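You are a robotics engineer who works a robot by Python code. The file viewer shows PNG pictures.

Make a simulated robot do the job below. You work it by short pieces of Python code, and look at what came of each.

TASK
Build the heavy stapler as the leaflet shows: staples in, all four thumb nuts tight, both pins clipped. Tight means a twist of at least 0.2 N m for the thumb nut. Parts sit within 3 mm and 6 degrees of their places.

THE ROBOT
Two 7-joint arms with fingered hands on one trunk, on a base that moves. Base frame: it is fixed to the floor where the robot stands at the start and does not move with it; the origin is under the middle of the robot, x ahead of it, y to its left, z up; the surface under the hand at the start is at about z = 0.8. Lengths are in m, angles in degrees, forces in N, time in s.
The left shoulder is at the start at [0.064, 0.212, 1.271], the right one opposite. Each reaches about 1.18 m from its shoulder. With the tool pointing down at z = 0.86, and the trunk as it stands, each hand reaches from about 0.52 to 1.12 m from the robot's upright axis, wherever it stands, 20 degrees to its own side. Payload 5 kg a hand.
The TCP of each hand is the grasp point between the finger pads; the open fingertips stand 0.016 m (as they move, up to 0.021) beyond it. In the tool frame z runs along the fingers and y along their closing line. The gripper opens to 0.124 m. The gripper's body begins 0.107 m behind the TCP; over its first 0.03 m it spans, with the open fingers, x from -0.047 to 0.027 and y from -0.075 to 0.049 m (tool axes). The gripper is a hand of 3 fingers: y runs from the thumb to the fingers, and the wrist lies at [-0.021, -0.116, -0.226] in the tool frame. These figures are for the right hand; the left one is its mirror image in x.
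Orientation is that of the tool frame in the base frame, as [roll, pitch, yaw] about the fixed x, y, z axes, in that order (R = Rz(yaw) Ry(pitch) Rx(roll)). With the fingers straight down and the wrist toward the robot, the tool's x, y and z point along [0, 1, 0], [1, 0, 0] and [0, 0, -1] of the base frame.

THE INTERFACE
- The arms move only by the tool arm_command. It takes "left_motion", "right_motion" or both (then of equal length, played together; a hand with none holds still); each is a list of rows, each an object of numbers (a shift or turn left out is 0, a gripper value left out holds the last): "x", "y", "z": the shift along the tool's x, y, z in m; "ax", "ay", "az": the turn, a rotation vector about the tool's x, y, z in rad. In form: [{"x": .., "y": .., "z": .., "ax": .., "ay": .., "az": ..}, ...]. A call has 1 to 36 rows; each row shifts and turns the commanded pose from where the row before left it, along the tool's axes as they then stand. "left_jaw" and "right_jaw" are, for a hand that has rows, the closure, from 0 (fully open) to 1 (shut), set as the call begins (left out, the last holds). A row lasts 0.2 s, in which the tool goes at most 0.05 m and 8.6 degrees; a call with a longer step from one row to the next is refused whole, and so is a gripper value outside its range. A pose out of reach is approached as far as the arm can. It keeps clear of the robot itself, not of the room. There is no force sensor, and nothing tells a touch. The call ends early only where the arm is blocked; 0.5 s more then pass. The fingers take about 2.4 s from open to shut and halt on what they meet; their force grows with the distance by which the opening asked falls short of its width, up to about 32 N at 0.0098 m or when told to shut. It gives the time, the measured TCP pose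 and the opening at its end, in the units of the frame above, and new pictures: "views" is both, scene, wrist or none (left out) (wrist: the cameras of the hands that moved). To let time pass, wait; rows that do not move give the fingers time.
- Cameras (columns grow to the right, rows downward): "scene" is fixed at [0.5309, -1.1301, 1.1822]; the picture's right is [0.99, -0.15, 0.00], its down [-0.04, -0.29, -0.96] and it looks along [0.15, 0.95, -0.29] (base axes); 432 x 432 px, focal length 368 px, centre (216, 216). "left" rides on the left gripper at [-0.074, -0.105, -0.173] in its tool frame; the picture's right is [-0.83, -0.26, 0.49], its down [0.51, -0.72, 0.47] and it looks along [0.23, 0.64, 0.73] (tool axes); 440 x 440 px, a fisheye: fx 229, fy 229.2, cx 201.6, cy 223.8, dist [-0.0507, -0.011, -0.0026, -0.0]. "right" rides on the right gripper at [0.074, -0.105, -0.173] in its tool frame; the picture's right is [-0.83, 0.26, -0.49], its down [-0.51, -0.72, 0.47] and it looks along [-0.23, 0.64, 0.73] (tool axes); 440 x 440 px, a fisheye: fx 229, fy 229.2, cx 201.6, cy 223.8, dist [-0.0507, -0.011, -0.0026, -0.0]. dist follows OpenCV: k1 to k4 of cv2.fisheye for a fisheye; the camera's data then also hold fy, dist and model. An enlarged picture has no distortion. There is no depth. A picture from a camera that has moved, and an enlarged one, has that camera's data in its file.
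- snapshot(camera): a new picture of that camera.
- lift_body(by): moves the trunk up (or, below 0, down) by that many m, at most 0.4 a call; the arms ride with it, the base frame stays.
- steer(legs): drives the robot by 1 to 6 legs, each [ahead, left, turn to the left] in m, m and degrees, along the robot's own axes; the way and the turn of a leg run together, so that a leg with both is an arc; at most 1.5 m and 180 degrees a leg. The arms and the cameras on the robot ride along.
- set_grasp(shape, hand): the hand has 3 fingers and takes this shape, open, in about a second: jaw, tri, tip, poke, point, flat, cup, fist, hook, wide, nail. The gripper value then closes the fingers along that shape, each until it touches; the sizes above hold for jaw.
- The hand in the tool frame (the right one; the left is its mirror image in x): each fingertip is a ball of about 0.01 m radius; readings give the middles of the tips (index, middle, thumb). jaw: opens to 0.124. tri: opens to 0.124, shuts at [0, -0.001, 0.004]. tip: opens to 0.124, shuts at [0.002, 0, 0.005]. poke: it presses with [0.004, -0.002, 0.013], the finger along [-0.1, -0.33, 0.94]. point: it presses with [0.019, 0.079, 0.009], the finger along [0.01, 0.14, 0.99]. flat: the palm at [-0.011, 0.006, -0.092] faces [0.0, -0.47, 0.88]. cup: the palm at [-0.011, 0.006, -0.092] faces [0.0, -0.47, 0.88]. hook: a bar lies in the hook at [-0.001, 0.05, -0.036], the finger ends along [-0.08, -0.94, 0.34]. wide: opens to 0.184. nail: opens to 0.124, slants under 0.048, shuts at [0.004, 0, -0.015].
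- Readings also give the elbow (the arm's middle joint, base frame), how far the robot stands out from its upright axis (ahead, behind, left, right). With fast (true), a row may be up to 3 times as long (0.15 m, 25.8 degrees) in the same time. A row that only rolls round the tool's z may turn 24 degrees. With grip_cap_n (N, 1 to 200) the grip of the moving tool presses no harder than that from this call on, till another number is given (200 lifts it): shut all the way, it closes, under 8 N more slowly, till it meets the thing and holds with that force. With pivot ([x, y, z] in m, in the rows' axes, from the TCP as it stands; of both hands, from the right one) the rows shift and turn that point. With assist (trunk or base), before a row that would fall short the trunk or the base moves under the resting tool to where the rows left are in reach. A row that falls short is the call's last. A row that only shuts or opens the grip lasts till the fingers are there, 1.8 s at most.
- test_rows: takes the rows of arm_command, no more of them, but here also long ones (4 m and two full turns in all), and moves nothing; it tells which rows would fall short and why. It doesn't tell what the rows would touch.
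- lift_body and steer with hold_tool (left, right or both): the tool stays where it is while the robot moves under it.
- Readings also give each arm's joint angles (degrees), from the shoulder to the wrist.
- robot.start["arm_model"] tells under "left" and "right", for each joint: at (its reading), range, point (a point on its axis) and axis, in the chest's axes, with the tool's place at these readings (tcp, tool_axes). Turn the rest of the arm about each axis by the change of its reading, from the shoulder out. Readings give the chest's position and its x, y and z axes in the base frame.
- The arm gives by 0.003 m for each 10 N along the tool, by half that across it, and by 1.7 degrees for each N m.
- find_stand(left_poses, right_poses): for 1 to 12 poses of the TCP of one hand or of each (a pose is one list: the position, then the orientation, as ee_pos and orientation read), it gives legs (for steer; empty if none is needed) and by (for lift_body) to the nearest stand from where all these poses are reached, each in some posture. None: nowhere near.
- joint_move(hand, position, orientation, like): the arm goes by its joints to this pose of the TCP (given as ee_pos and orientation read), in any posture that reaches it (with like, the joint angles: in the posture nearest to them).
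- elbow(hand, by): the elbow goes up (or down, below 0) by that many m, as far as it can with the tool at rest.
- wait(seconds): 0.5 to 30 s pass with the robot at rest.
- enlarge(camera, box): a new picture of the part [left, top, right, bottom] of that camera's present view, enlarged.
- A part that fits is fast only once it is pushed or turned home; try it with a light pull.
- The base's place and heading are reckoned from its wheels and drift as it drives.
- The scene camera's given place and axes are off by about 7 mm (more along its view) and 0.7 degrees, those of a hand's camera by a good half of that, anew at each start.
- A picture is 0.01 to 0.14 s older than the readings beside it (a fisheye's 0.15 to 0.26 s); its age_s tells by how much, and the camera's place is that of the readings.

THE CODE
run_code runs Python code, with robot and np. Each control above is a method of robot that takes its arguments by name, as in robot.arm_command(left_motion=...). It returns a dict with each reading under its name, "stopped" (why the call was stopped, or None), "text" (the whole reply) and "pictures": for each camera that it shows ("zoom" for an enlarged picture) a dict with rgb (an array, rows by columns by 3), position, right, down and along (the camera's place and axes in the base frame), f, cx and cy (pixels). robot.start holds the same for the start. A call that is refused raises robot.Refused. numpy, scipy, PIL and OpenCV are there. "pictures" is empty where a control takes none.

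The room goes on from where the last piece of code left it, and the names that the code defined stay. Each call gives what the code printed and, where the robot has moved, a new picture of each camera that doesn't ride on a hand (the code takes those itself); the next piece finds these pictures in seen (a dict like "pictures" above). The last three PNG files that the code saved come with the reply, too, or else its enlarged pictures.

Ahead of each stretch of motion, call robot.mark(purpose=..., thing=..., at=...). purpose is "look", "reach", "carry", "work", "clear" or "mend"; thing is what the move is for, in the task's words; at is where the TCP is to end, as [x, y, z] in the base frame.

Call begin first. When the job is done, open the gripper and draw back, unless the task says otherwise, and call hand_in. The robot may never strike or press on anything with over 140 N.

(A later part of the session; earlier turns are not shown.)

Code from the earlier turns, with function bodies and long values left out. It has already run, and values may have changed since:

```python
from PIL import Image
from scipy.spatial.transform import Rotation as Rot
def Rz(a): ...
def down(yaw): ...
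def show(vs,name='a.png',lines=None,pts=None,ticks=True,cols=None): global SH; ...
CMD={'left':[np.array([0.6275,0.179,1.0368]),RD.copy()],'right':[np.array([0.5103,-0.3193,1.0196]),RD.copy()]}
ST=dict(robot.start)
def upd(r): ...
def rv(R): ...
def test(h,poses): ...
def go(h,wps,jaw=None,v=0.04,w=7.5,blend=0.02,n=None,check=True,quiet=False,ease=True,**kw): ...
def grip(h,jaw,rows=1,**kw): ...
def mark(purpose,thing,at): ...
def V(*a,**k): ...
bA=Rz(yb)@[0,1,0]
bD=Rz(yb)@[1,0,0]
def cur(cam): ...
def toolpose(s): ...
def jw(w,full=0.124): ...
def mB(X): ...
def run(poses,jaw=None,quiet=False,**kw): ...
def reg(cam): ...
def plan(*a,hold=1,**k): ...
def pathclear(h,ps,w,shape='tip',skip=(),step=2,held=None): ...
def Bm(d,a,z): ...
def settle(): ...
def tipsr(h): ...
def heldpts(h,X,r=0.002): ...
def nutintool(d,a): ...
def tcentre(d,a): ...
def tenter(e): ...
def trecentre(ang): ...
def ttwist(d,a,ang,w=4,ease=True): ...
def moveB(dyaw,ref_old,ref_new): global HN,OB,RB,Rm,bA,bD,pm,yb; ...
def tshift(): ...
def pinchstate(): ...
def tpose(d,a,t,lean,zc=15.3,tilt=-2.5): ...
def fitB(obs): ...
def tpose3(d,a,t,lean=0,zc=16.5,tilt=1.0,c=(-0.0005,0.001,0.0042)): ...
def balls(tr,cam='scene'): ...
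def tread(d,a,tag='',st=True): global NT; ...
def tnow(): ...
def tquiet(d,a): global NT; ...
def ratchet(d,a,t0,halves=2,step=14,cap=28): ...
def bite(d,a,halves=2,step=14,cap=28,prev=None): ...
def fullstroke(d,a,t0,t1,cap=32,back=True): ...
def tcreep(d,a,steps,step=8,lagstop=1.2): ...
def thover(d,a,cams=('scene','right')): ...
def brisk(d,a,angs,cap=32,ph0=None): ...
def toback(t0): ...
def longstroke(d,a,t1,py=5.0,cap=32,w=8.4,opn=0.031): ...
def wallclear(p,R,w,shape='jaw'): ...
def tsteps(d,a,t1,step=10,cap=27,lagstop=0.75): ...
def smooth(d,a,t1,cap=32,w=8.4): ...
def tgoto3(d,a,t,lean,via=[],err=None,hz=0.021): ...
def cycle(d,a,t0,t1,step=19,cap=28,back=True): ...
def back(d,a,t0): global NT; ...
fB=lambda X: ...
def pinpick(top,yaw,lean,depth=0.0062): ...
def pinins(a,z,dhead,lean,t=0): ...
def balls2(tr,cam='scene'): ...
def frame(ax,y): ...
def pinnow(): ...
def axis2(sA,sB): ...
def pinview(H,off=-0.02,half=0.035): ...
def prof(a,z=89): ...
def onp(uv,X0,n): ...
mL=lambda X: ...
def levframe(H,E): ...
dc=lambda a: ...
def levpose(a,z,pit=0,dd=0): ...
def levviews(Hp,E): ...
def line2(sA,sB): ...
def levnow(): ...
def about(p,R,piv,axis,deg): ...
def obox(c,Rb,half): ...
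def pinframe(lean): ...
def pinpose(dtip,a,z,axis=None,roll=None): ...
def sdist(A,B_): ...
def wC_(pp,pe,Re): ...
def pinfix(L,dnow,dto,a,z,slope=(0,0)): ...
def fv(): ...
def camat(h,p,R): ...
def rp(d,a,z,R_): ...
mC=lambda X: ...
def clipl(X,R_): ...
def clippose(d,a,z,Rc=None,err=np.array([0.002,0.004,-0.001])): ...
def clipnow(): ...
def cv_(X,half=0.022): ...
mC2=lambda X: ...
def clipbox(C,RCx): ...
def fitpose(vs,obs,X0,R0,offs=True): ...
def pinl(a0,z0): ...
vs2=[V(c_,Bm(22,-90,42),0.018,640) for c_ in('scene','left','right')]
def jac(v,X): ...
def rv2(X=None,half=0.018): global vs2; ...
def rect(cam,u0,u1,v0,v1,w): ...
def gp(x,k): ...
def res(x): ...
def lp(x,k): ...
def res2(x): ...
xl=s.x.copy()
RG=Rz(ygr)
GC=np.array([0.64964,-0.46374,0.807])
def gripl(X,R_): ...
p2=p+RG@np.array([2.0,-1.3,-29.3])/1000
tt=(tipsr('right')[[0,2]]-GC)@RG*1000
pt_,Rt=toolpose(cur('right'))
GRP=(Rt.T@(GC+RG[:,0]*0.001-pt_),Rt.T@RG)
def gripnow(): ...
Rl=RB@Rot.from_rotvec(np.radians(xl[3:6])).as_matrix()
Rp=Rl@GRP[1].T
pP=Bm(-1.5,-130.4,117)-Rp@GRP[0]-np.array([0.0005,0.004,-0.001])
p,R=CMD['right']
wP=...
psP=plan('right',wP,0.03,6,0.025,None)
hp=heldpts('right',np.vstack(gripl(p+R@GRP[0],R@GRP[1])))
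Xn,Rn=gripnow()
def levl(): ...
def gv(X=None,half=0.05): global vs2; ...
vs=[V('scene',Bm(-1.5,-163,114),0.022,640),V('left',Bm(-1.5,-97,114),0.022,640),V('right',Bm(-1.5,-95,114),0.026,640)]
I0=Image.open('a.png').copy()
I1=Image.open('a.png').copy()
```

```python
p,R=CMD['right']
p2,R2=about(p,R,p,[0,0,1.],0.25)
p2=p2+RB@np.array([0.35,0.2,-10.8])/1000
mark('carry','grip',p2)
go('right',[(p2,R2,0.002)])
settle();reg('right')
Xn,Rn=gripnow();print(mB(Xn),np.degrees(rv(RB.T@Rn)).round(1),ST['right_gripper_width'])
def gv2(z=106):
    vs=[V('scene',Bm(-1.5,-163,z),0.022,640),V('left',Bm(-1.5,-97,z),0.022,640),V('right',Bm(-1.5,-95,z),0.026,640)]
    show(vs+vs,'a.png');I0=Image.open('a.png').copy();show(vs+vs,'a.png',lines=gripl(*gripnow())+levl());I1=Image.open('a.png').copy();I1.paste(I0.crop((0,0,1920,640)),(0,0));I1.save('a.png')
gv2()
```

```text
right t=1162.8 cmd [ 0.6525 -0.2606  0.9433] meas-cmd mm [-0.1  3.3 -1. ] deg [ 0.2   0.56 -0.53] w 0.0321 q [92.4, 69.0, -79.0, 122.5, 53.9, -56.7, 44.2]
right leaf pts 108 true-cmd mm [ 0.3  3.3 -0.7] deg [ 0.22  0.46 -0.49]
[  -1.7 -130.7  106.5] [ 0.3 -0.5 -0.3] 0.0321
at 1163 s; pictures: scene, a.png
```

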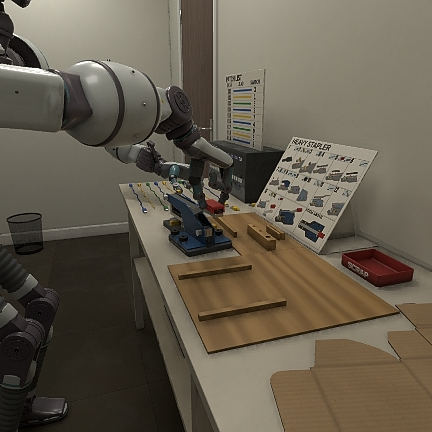

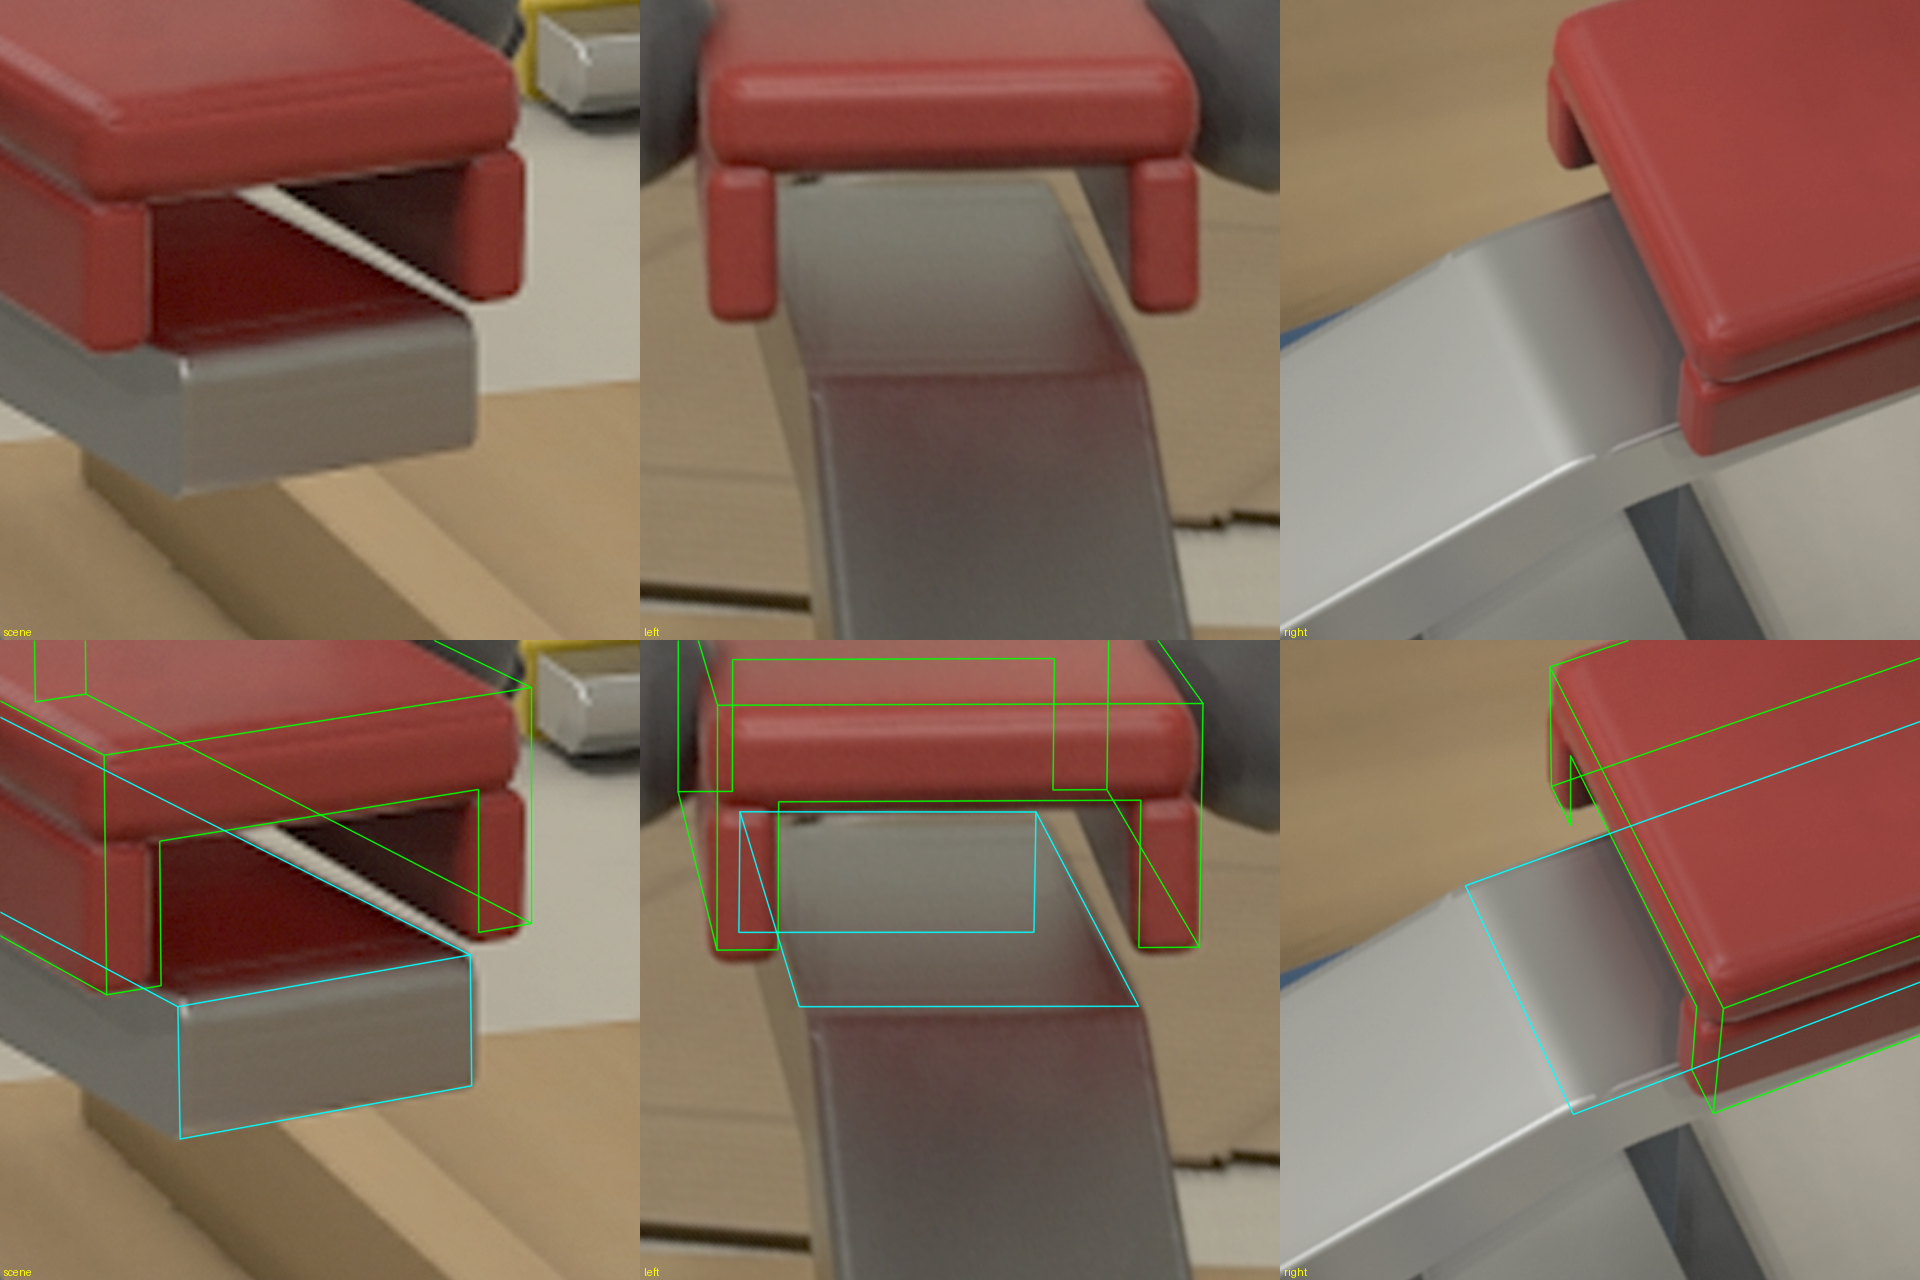

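```python
p,R=CMD['right']
piv=p+R@GRP[0]
GRP=(GRP[0],R.T@Rz(-1.3)@R@GRP[1])
p2,R2=about(p,R,piv,[0,0,1.],1.65)
p2=p2+RB@np.array([0.2,0,-0.8])/1000
go('right',[(p2,R2,0.001)],w=0.8)
settle();reg('right');reg('left')
Xn,Rn=gripnow();print(mB(Xn),np.degrees(rv(RB.T@Rn)).round(1),ST['right_gripper_width'])
gv2()
```

```text
right t=1164.5 cmd [ 0.6527 -0.2605  0.9425] meas-cmd mm [ 0.5  4.5 -1.2] deg [0.13 0.12 0.02] w 0.0325 q [92.3, 69.2, -79.1, 122.3, 54.8, -55.3, 41.6]
right leaf pts 107 true-cmd mm [ 0.2  3.9 -0.8] deg [0.16 0.01 0.01]
left leaf pts 115 true-cmd mm [0.9 0.8 0.8] deg [ 0.35  0.25 -0.03]
[  -1.3 -130.2  105.6] [ 0.1 -0.9  0.5] 0.0325
at 1165 s; pictures: scene, a.png
```

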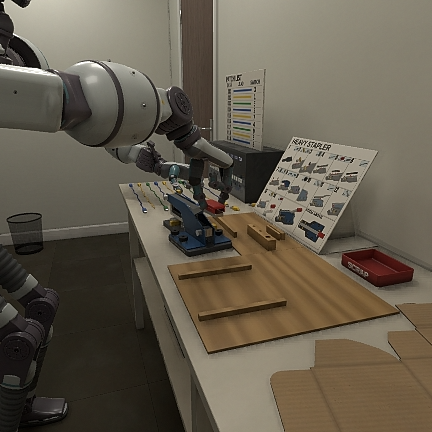

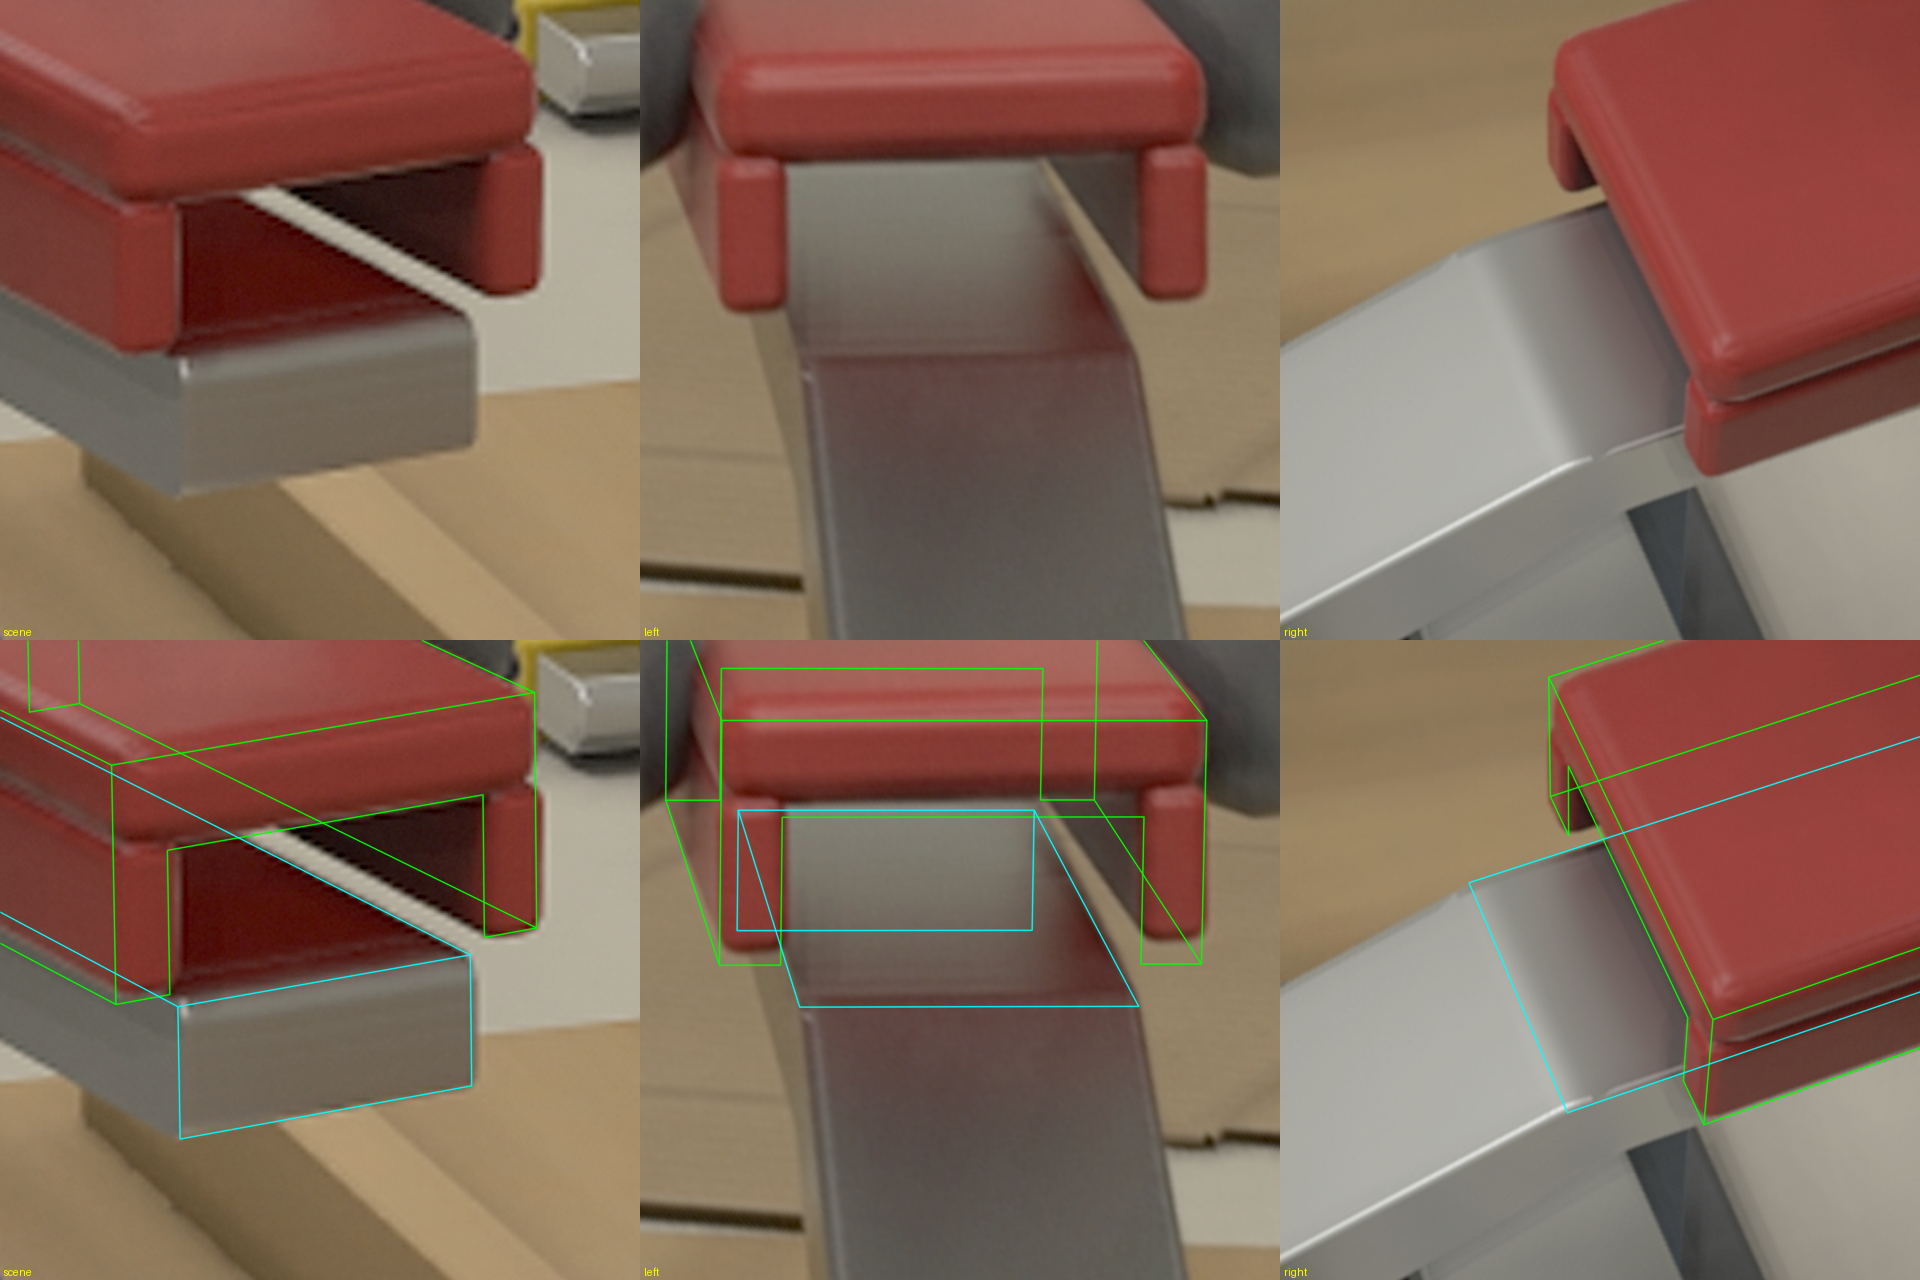

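```python
p,R=CMD['right']
piv=p+R@GRP[0]
p2,R2=about(p,R,piv,[0,0,1.],-0.6)
p2=p2+RB@np.array([-0.3,0,0])/1000
mark('carry','grip',p2-[0,0,0.0115])
go('right',[(p2-[0,0,0.0006],R2,0.0005),(p2-[0,0,0.004],R2,0.001),(p2-[0,0,0.0112],R2,0.0015)],w=0.4,blend=0.0005)
settle();reg('right');reg('left')
Xn,Rn=gripnow();print(mB(Xn),np.degrees(rv(RB.T@Rn)).round(1),ST['right_gripper_width'])
gv2(102)
```

```text
right t=1167.7 cmd [ 0.6524 -0.2606  0.9313] meas-cmd mm [-0.7  3.8 -0.3] deg [0.23 0.16 0.12] w 0.0312 q [91.3, 69.0, -79.2, 122.1, 53.2, -54.9, 42.8]
right leaf pts 108 true-cmd mm [-0.   3.8  0.1] deg [0.15 0.07 0.1 ]
left leaf pts 115 true-cmd mm [0.9 0.9 0.8] deg [ 0.35  0.25 -0.03]
[  -1.8 -130.2   95.3] [ 0.1 -0.8  0. ] 0.0312
at 1168 s; pictures: scene, a.png
```

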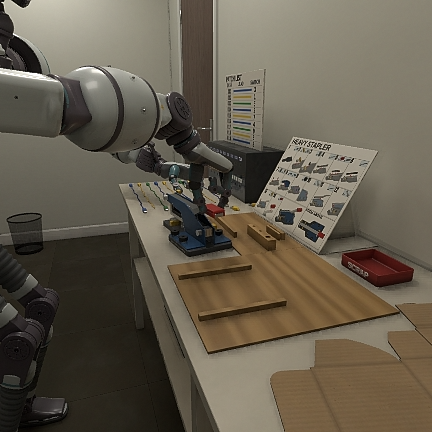

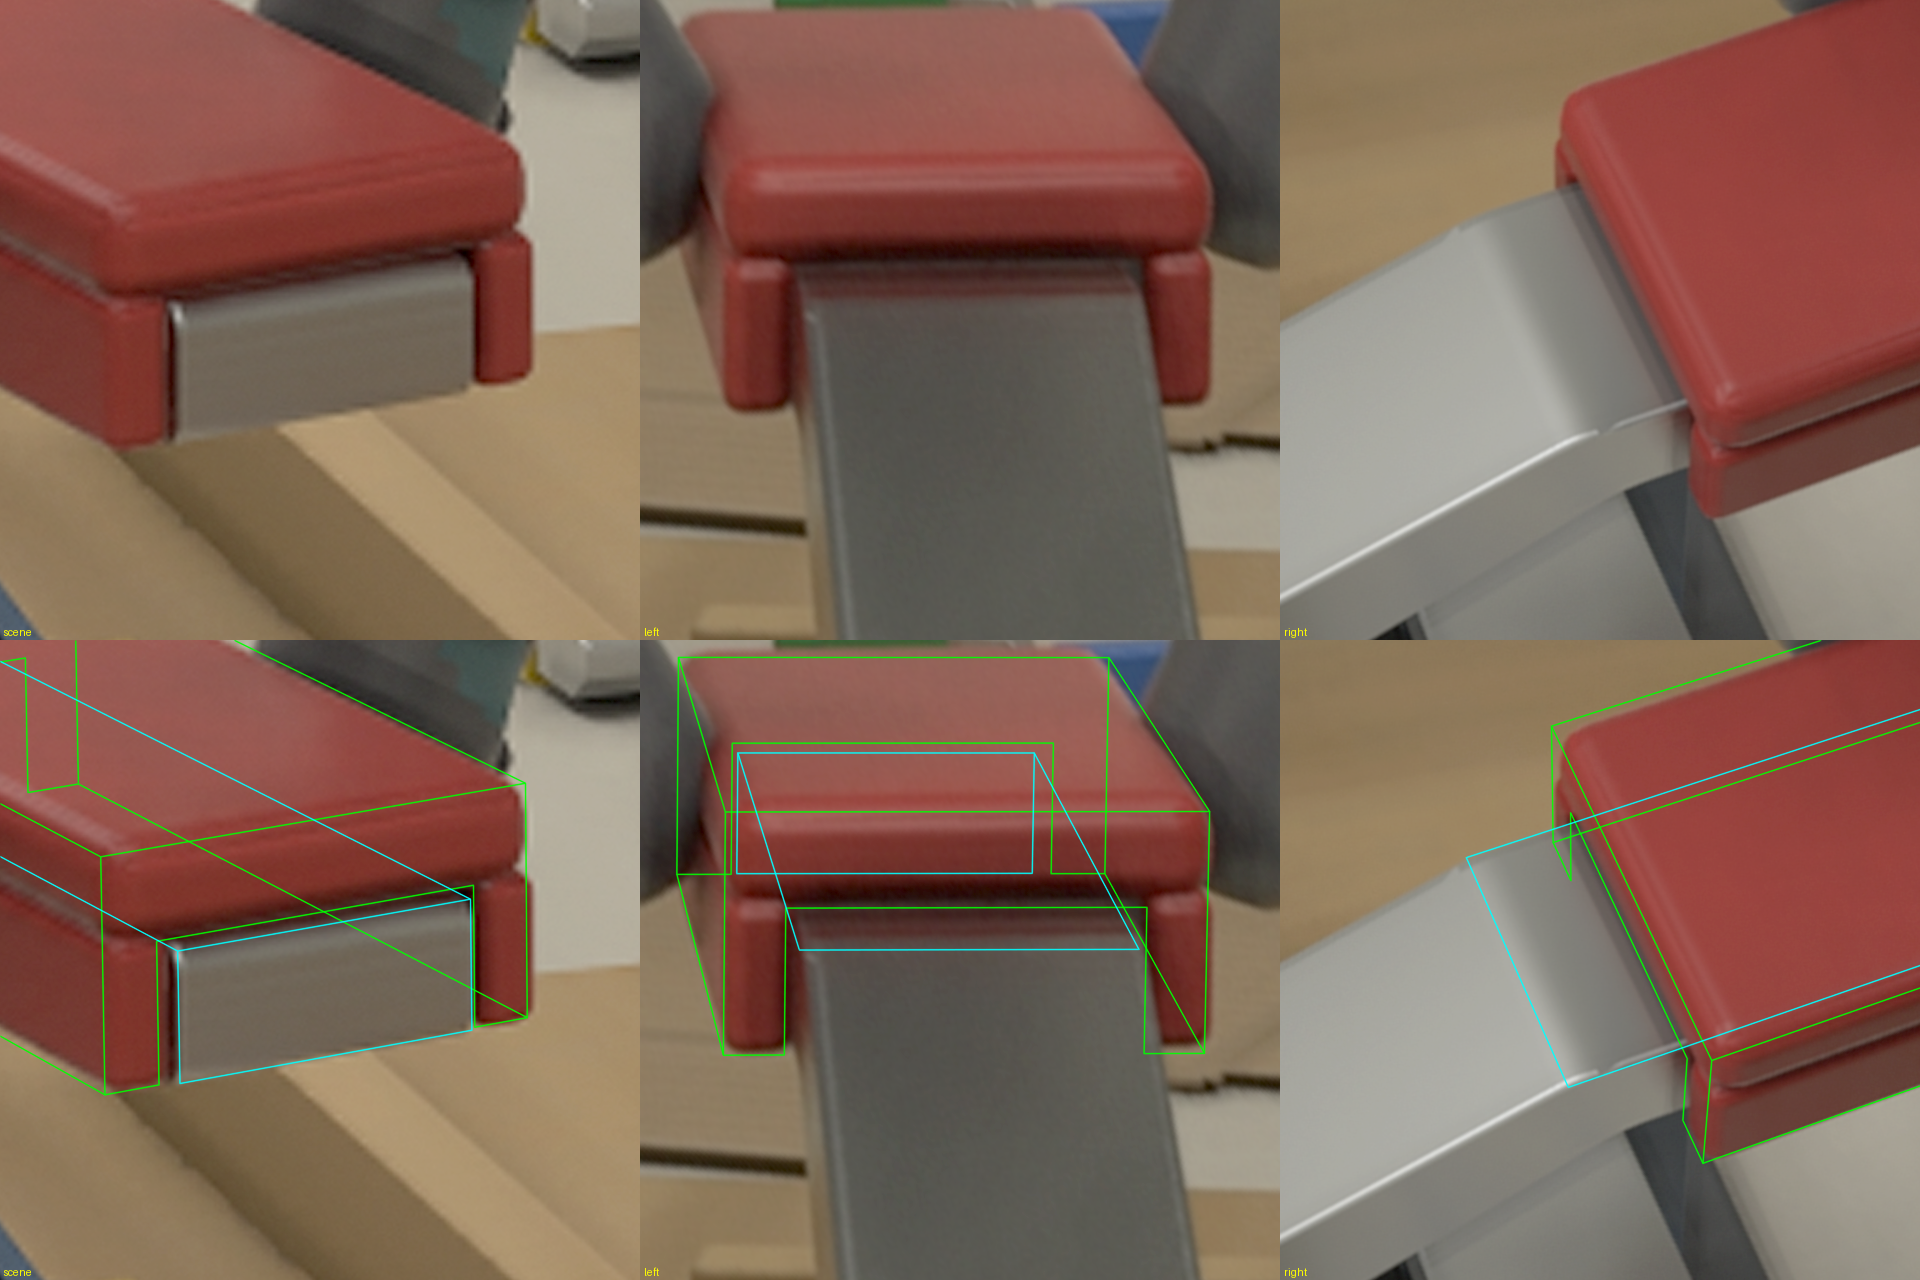

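```python
p,R=CMD['right']
mark('work','grip',p-[0,0,0.0028])
go('right',[(p-[0,0,0.0028],R,0.0008)])
settle();reg('right');reg('left')
Xn,Rn=gripnow();print(mB(Xn),np.degrees(rv(RB.T@Rn)).round(1),ST['right_gripper_width'])
gv2(102)
```

```text
right t=1169.7 cmd [ 0.6524 -0.2606  0.9285] meas-cmd mm [ 1.1  4.2 -0.2] deg [ 0.07 -0.    0.12] w 0.0321 q [91.1, 69.0, -79.2, 121.9, 53.1, -54.6, 42.7]
right leaf pts 108 true-cmd mm [0.2 3.9 1.6] deg [0.14 0.   0.03]
left leaf pts 115 true-cmd mm [0.7 0.9 0.8] deg [ 0.34  0.24 -0.04]
[  -1.6 -130.2   94. ] [ 0.1 -0.9 -0. ] 0.0321
at 1170 s; pictures: scene, a.png
```

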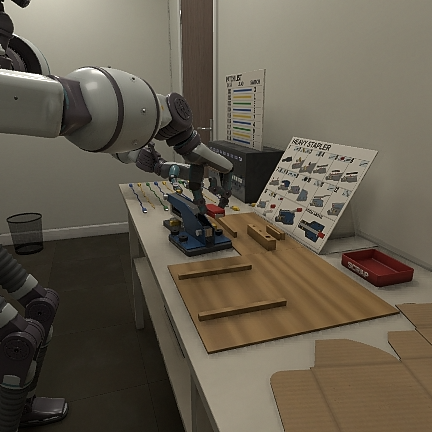

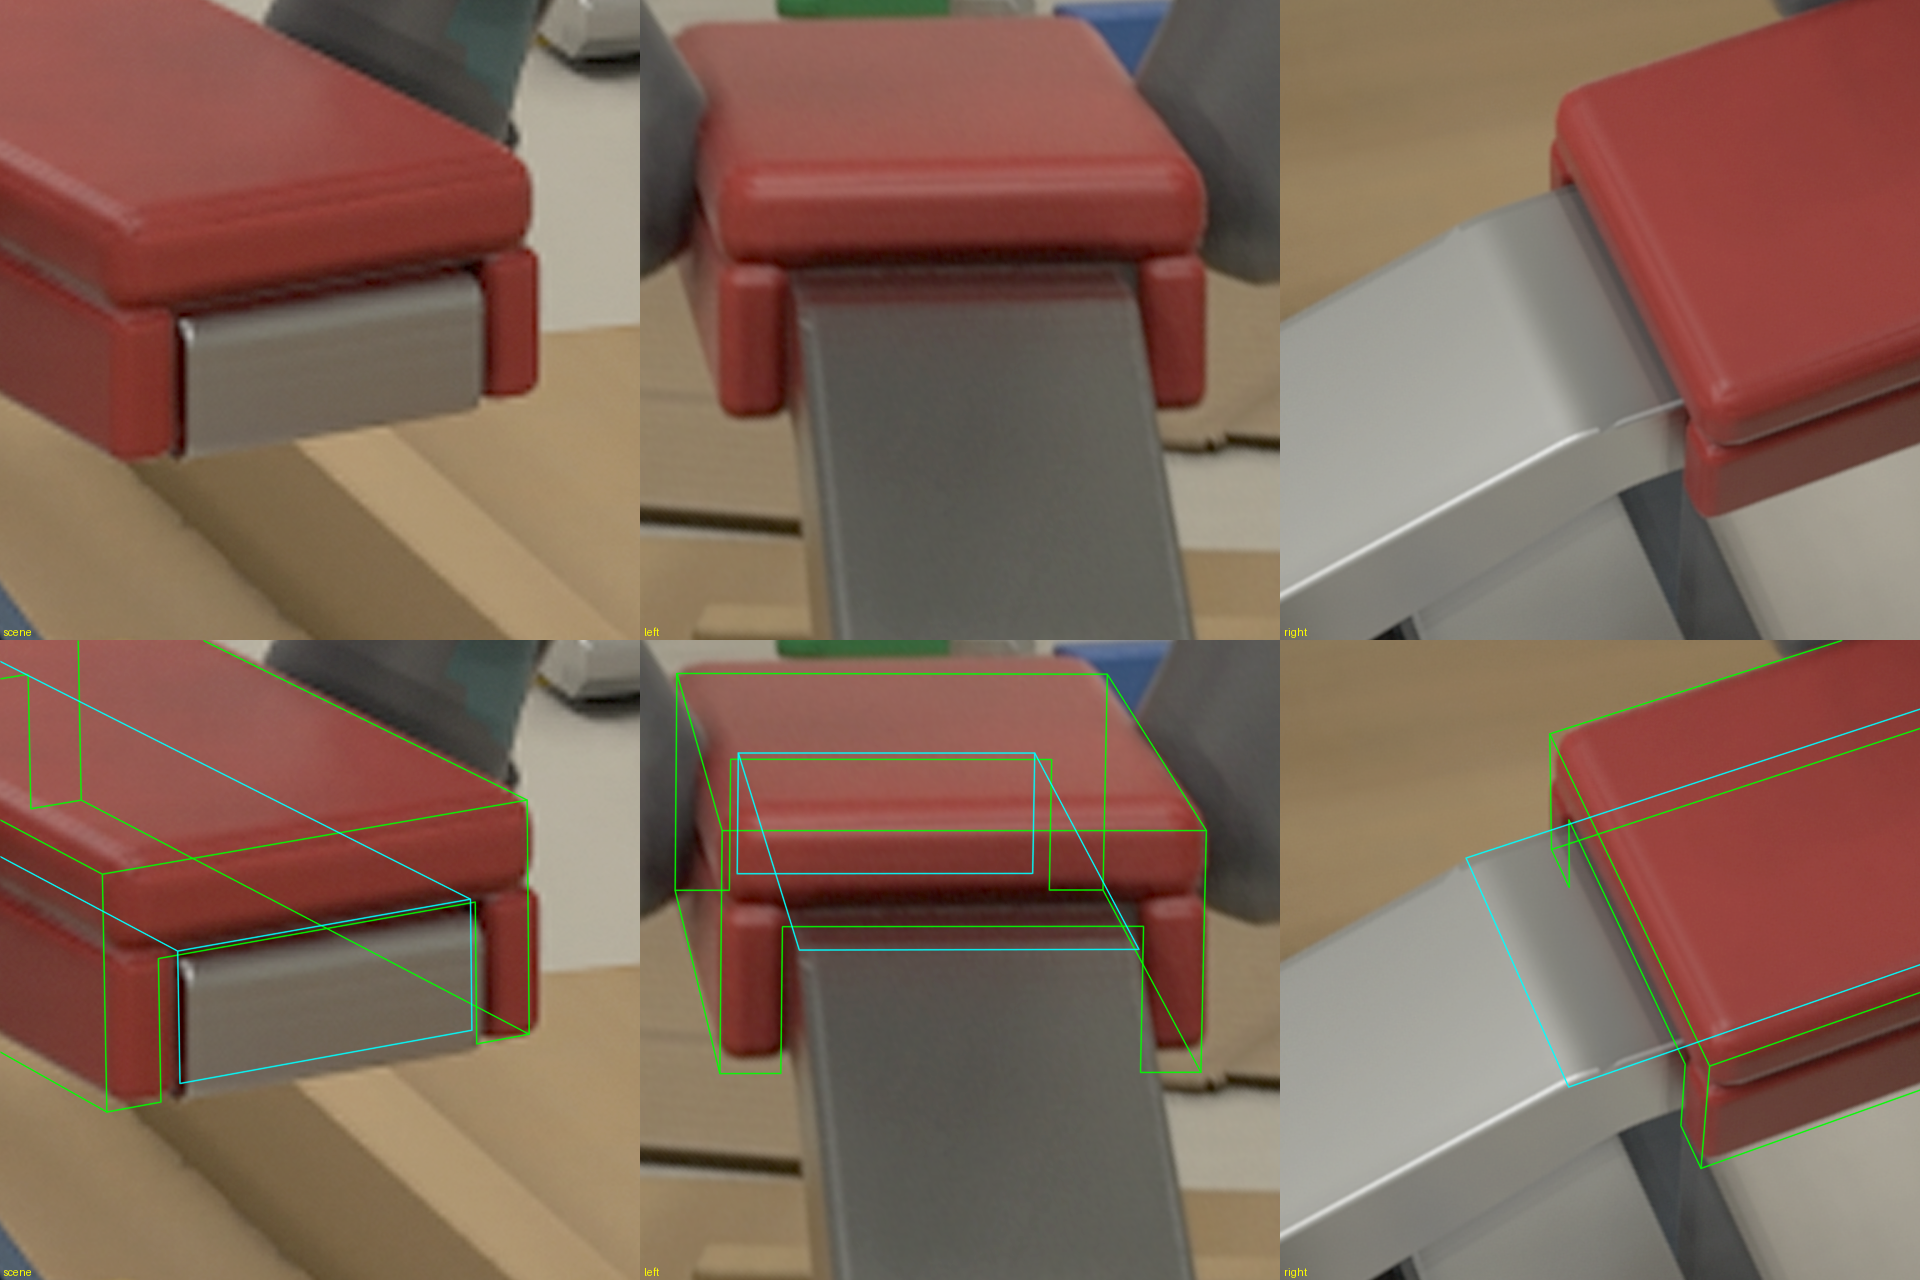

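```python
p,R=CMD['right']
p2=p+[0,0,0.07]-bD*0.01
mark('clear','grip',p2)
run({'right':[(p+[0,0,0.0008],R),(p+[0,0,0.0016],R),(p+[0,0,0.002],R),(p+[0,0,0.002],R),(p+[0,0,0.002],R)]},{'right':jw(0.056)},quiet=True)
print(ST['right_gripper_width']);assert ST['right_gripper_width']>0.044
go('right',[(p+[0,0,0.03],R,0.008),(p2,R,0.02)],blend=0.01)
settle();reg('right');reg('left')
vs=[V('scene',Bm(-1.5,-130,104),0.045,640),V('left',Bm(-1.5,-120,104),0.03,640),V('right',Bm(-1.5,-125,104),0.055,640)]
vs+=[V('left',Bm(19,147.5,82),0.025,640),V('left',Bm(22,-90,39),0.022,640),V('scene',Bm(0,-90,39),0.04,640)]
show(vs,'a.png')
```

```text
0.0559
right t=1174.6 cmd [ 0.6431 -0.2641  0.9985] meas-cmd mm [0.1 2.4 0.3] deg [0.13 0.12 0.12] w 0.0558 q [97.3, 71.2, -77.1, 125.0, 60.6, -59.7, 40.6]
right leaf pts 106 true-cmd mm [ 0.6  2.3 -0.3] deg [0.14 0.06 0.11]
left leaf pts 115 true-cmd mm [0.9 0.8 0.8] deg [ 0.35  0.25 -0.03]
at 1175 s; pictures: scene, a.png
```

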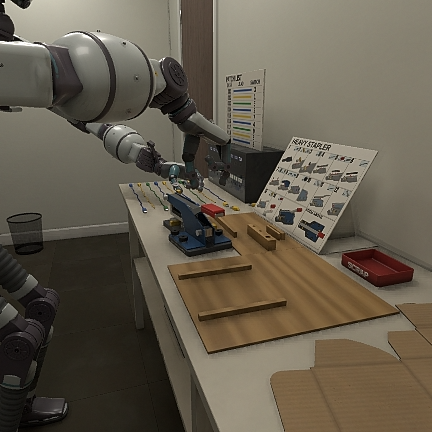

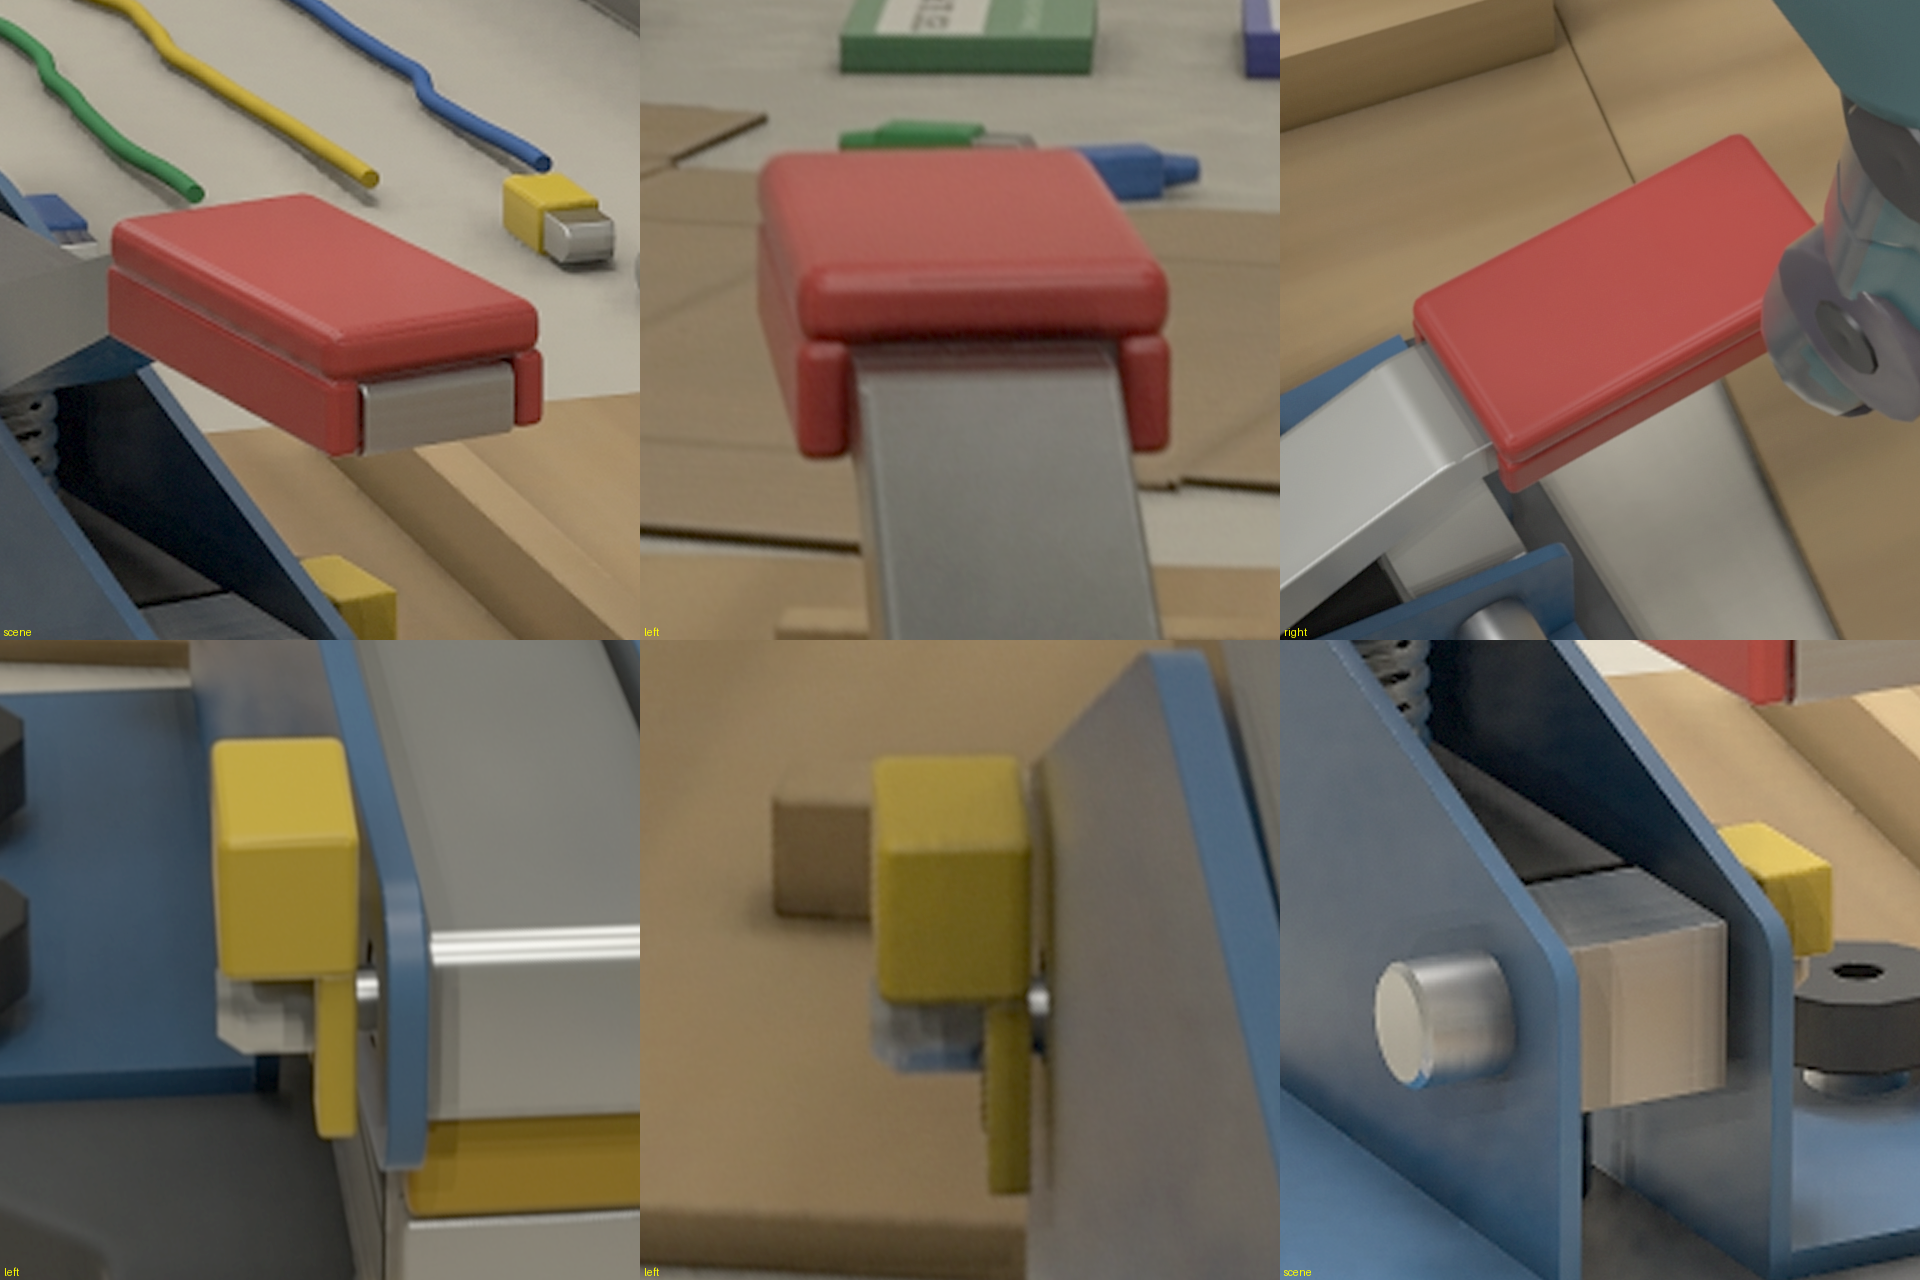

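```python
vs=[V('scene',Bm(0,0,50),0.13,640),V('left',Bm(0,120,40),0.075,640),V('right',Bm(0,0,50),0.19,640)]
vs+=[V('scene',Bm(0,110,35),0.06,640),V('left',Bm(0,135,25),0.035,640),V('right',Bm(0,115,40),0.07,640)]
show(vs,'a.png')
print(robot.start['left_ee_pos'],robot.start['left_orientation'],robot.start['right_ee_pos'],robot.start['right_orientation'],ST['robot x, y, heading'],ST['chest position'])
```

```text
[0.6272, 0.1791, 1.0366] [-179.9, 0.0, 90.0] [0.5098, -0.3191, 1.0196] [-179.9, 0.0, 90.0] [0.0013, -0.0018, -0.0] [0.0464, 0.0001, 1.2785]
at 1175 s; pictures: a.png
```

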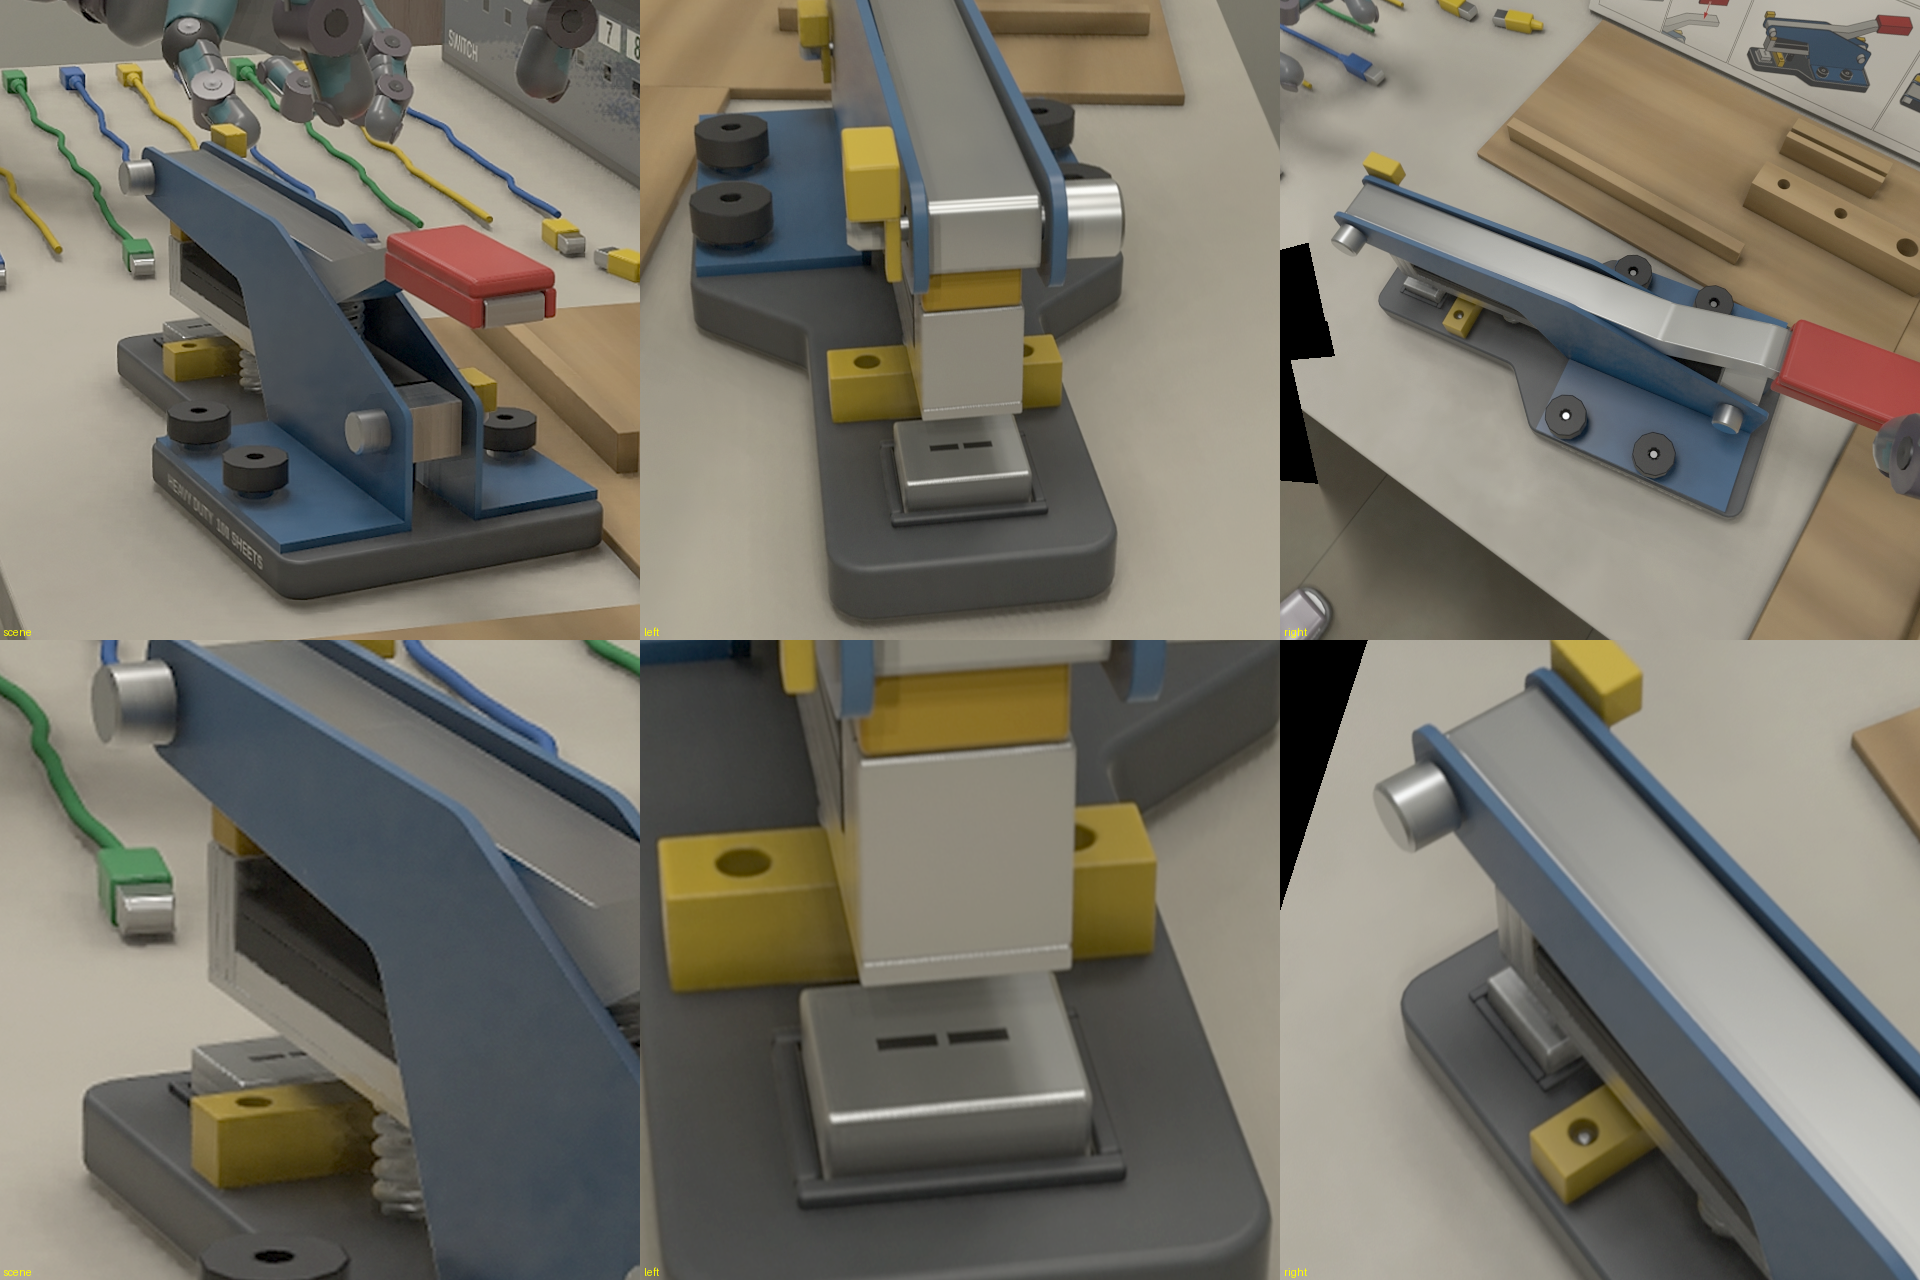

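```python
pl,Rl_=CMD['left'];pr_,Rr_=CMD['right']
eR=np.array([0.56,-0.36,1.05]);eL=pl+[-0.01,0.05,0.14]
psr=plan('right',[(eR,down(10))],0.02,5,0.02,None)
psl=plan('left',[(pl+[0,0.01,0.06],Rl_),(eL,Rl_)],0.02,5,0.03,None)
print(test('right',psr),test('left',psl))
_=pathclear('right',psr,0.124,'tip',skip=('grip',),step=1);_=pathclear('left',psl,0.124,'tip',step=1)
```

```text
True True
right 10 rows; ik err 0.0 end q [ 94.  88. -68. 134.  67. -62.  41.] cam 99 [('lever', (74.4, 1)), ('plateB', (131.1, 0)), ('mag', (134.4, 0)), ('plateA', (155.4, 3))]
left 11 rows; ik err 0.0 end q [ 47.  80. -42. 127.  52. -12.  94.] cam 101 [('table', (72.4, 0)), ('clipF', (115.6, 0)), ('pinF', (116.7, 0)), ('switch', (139.6, 4))]
at 1175 s; pictures: scene
```

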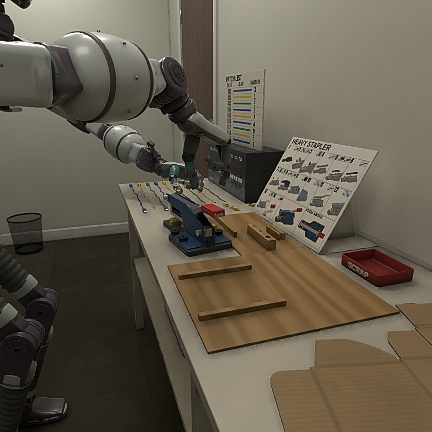

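```python
mark('clear','stapler',eR)
run({'right':psr,'left':psl},{'right':0.0,'left':0.0})
upd(robot.wait(seconds=2));settle();reg('right');reg('left')
print(ST['right_gripper_width'],ST['left_gripper_width'])
vs=[V('scene',Bm(0,-10,55),0.14,640),V('left',Bm(0,40,50),0.13,640),V('right',Bm(0,-10,50),0.17,640)]
vs+=[V('left',Bm(10,147.5,80),0.035,640),V('left',Bm(22,-90,39),0.025,640),V('scene',Bm(-1.5,-130,104),0.045,640)]
show(vs,'a.png')
```

```text
right t=1178.0 cmd [ 0.56 -0.36  1.05] meas-cmd mm [ 0.9  5.3 -1.2] deg [0.14 0.33 0.  ] w 0.1191 q [97.9, 87.7, -72.5, 133.6, 67.0, -61.9, 41.6]
left t=1178.0 cmd [0.6165 0.2105 1.0211] meas-cmd mm [-0.   0.9  0.2] deg [0.36 0.24 0.04] w 0.1133 q [92.8, 82.9, -91.0, 127.3, 22.3, -8.1, 127.1]
right leaf pts 115 true-cmd mm [ 1.   4.3 -1.6] deg [ 0.18  0.27 -0.03]
left leaf pts 114 true-cmd mm [ 1.  -0.2  1. ] deg [ 0.35  0.21 -0.1 ]
0.1191 0.1133
at 1217 s; pictures: scene, a.png
```

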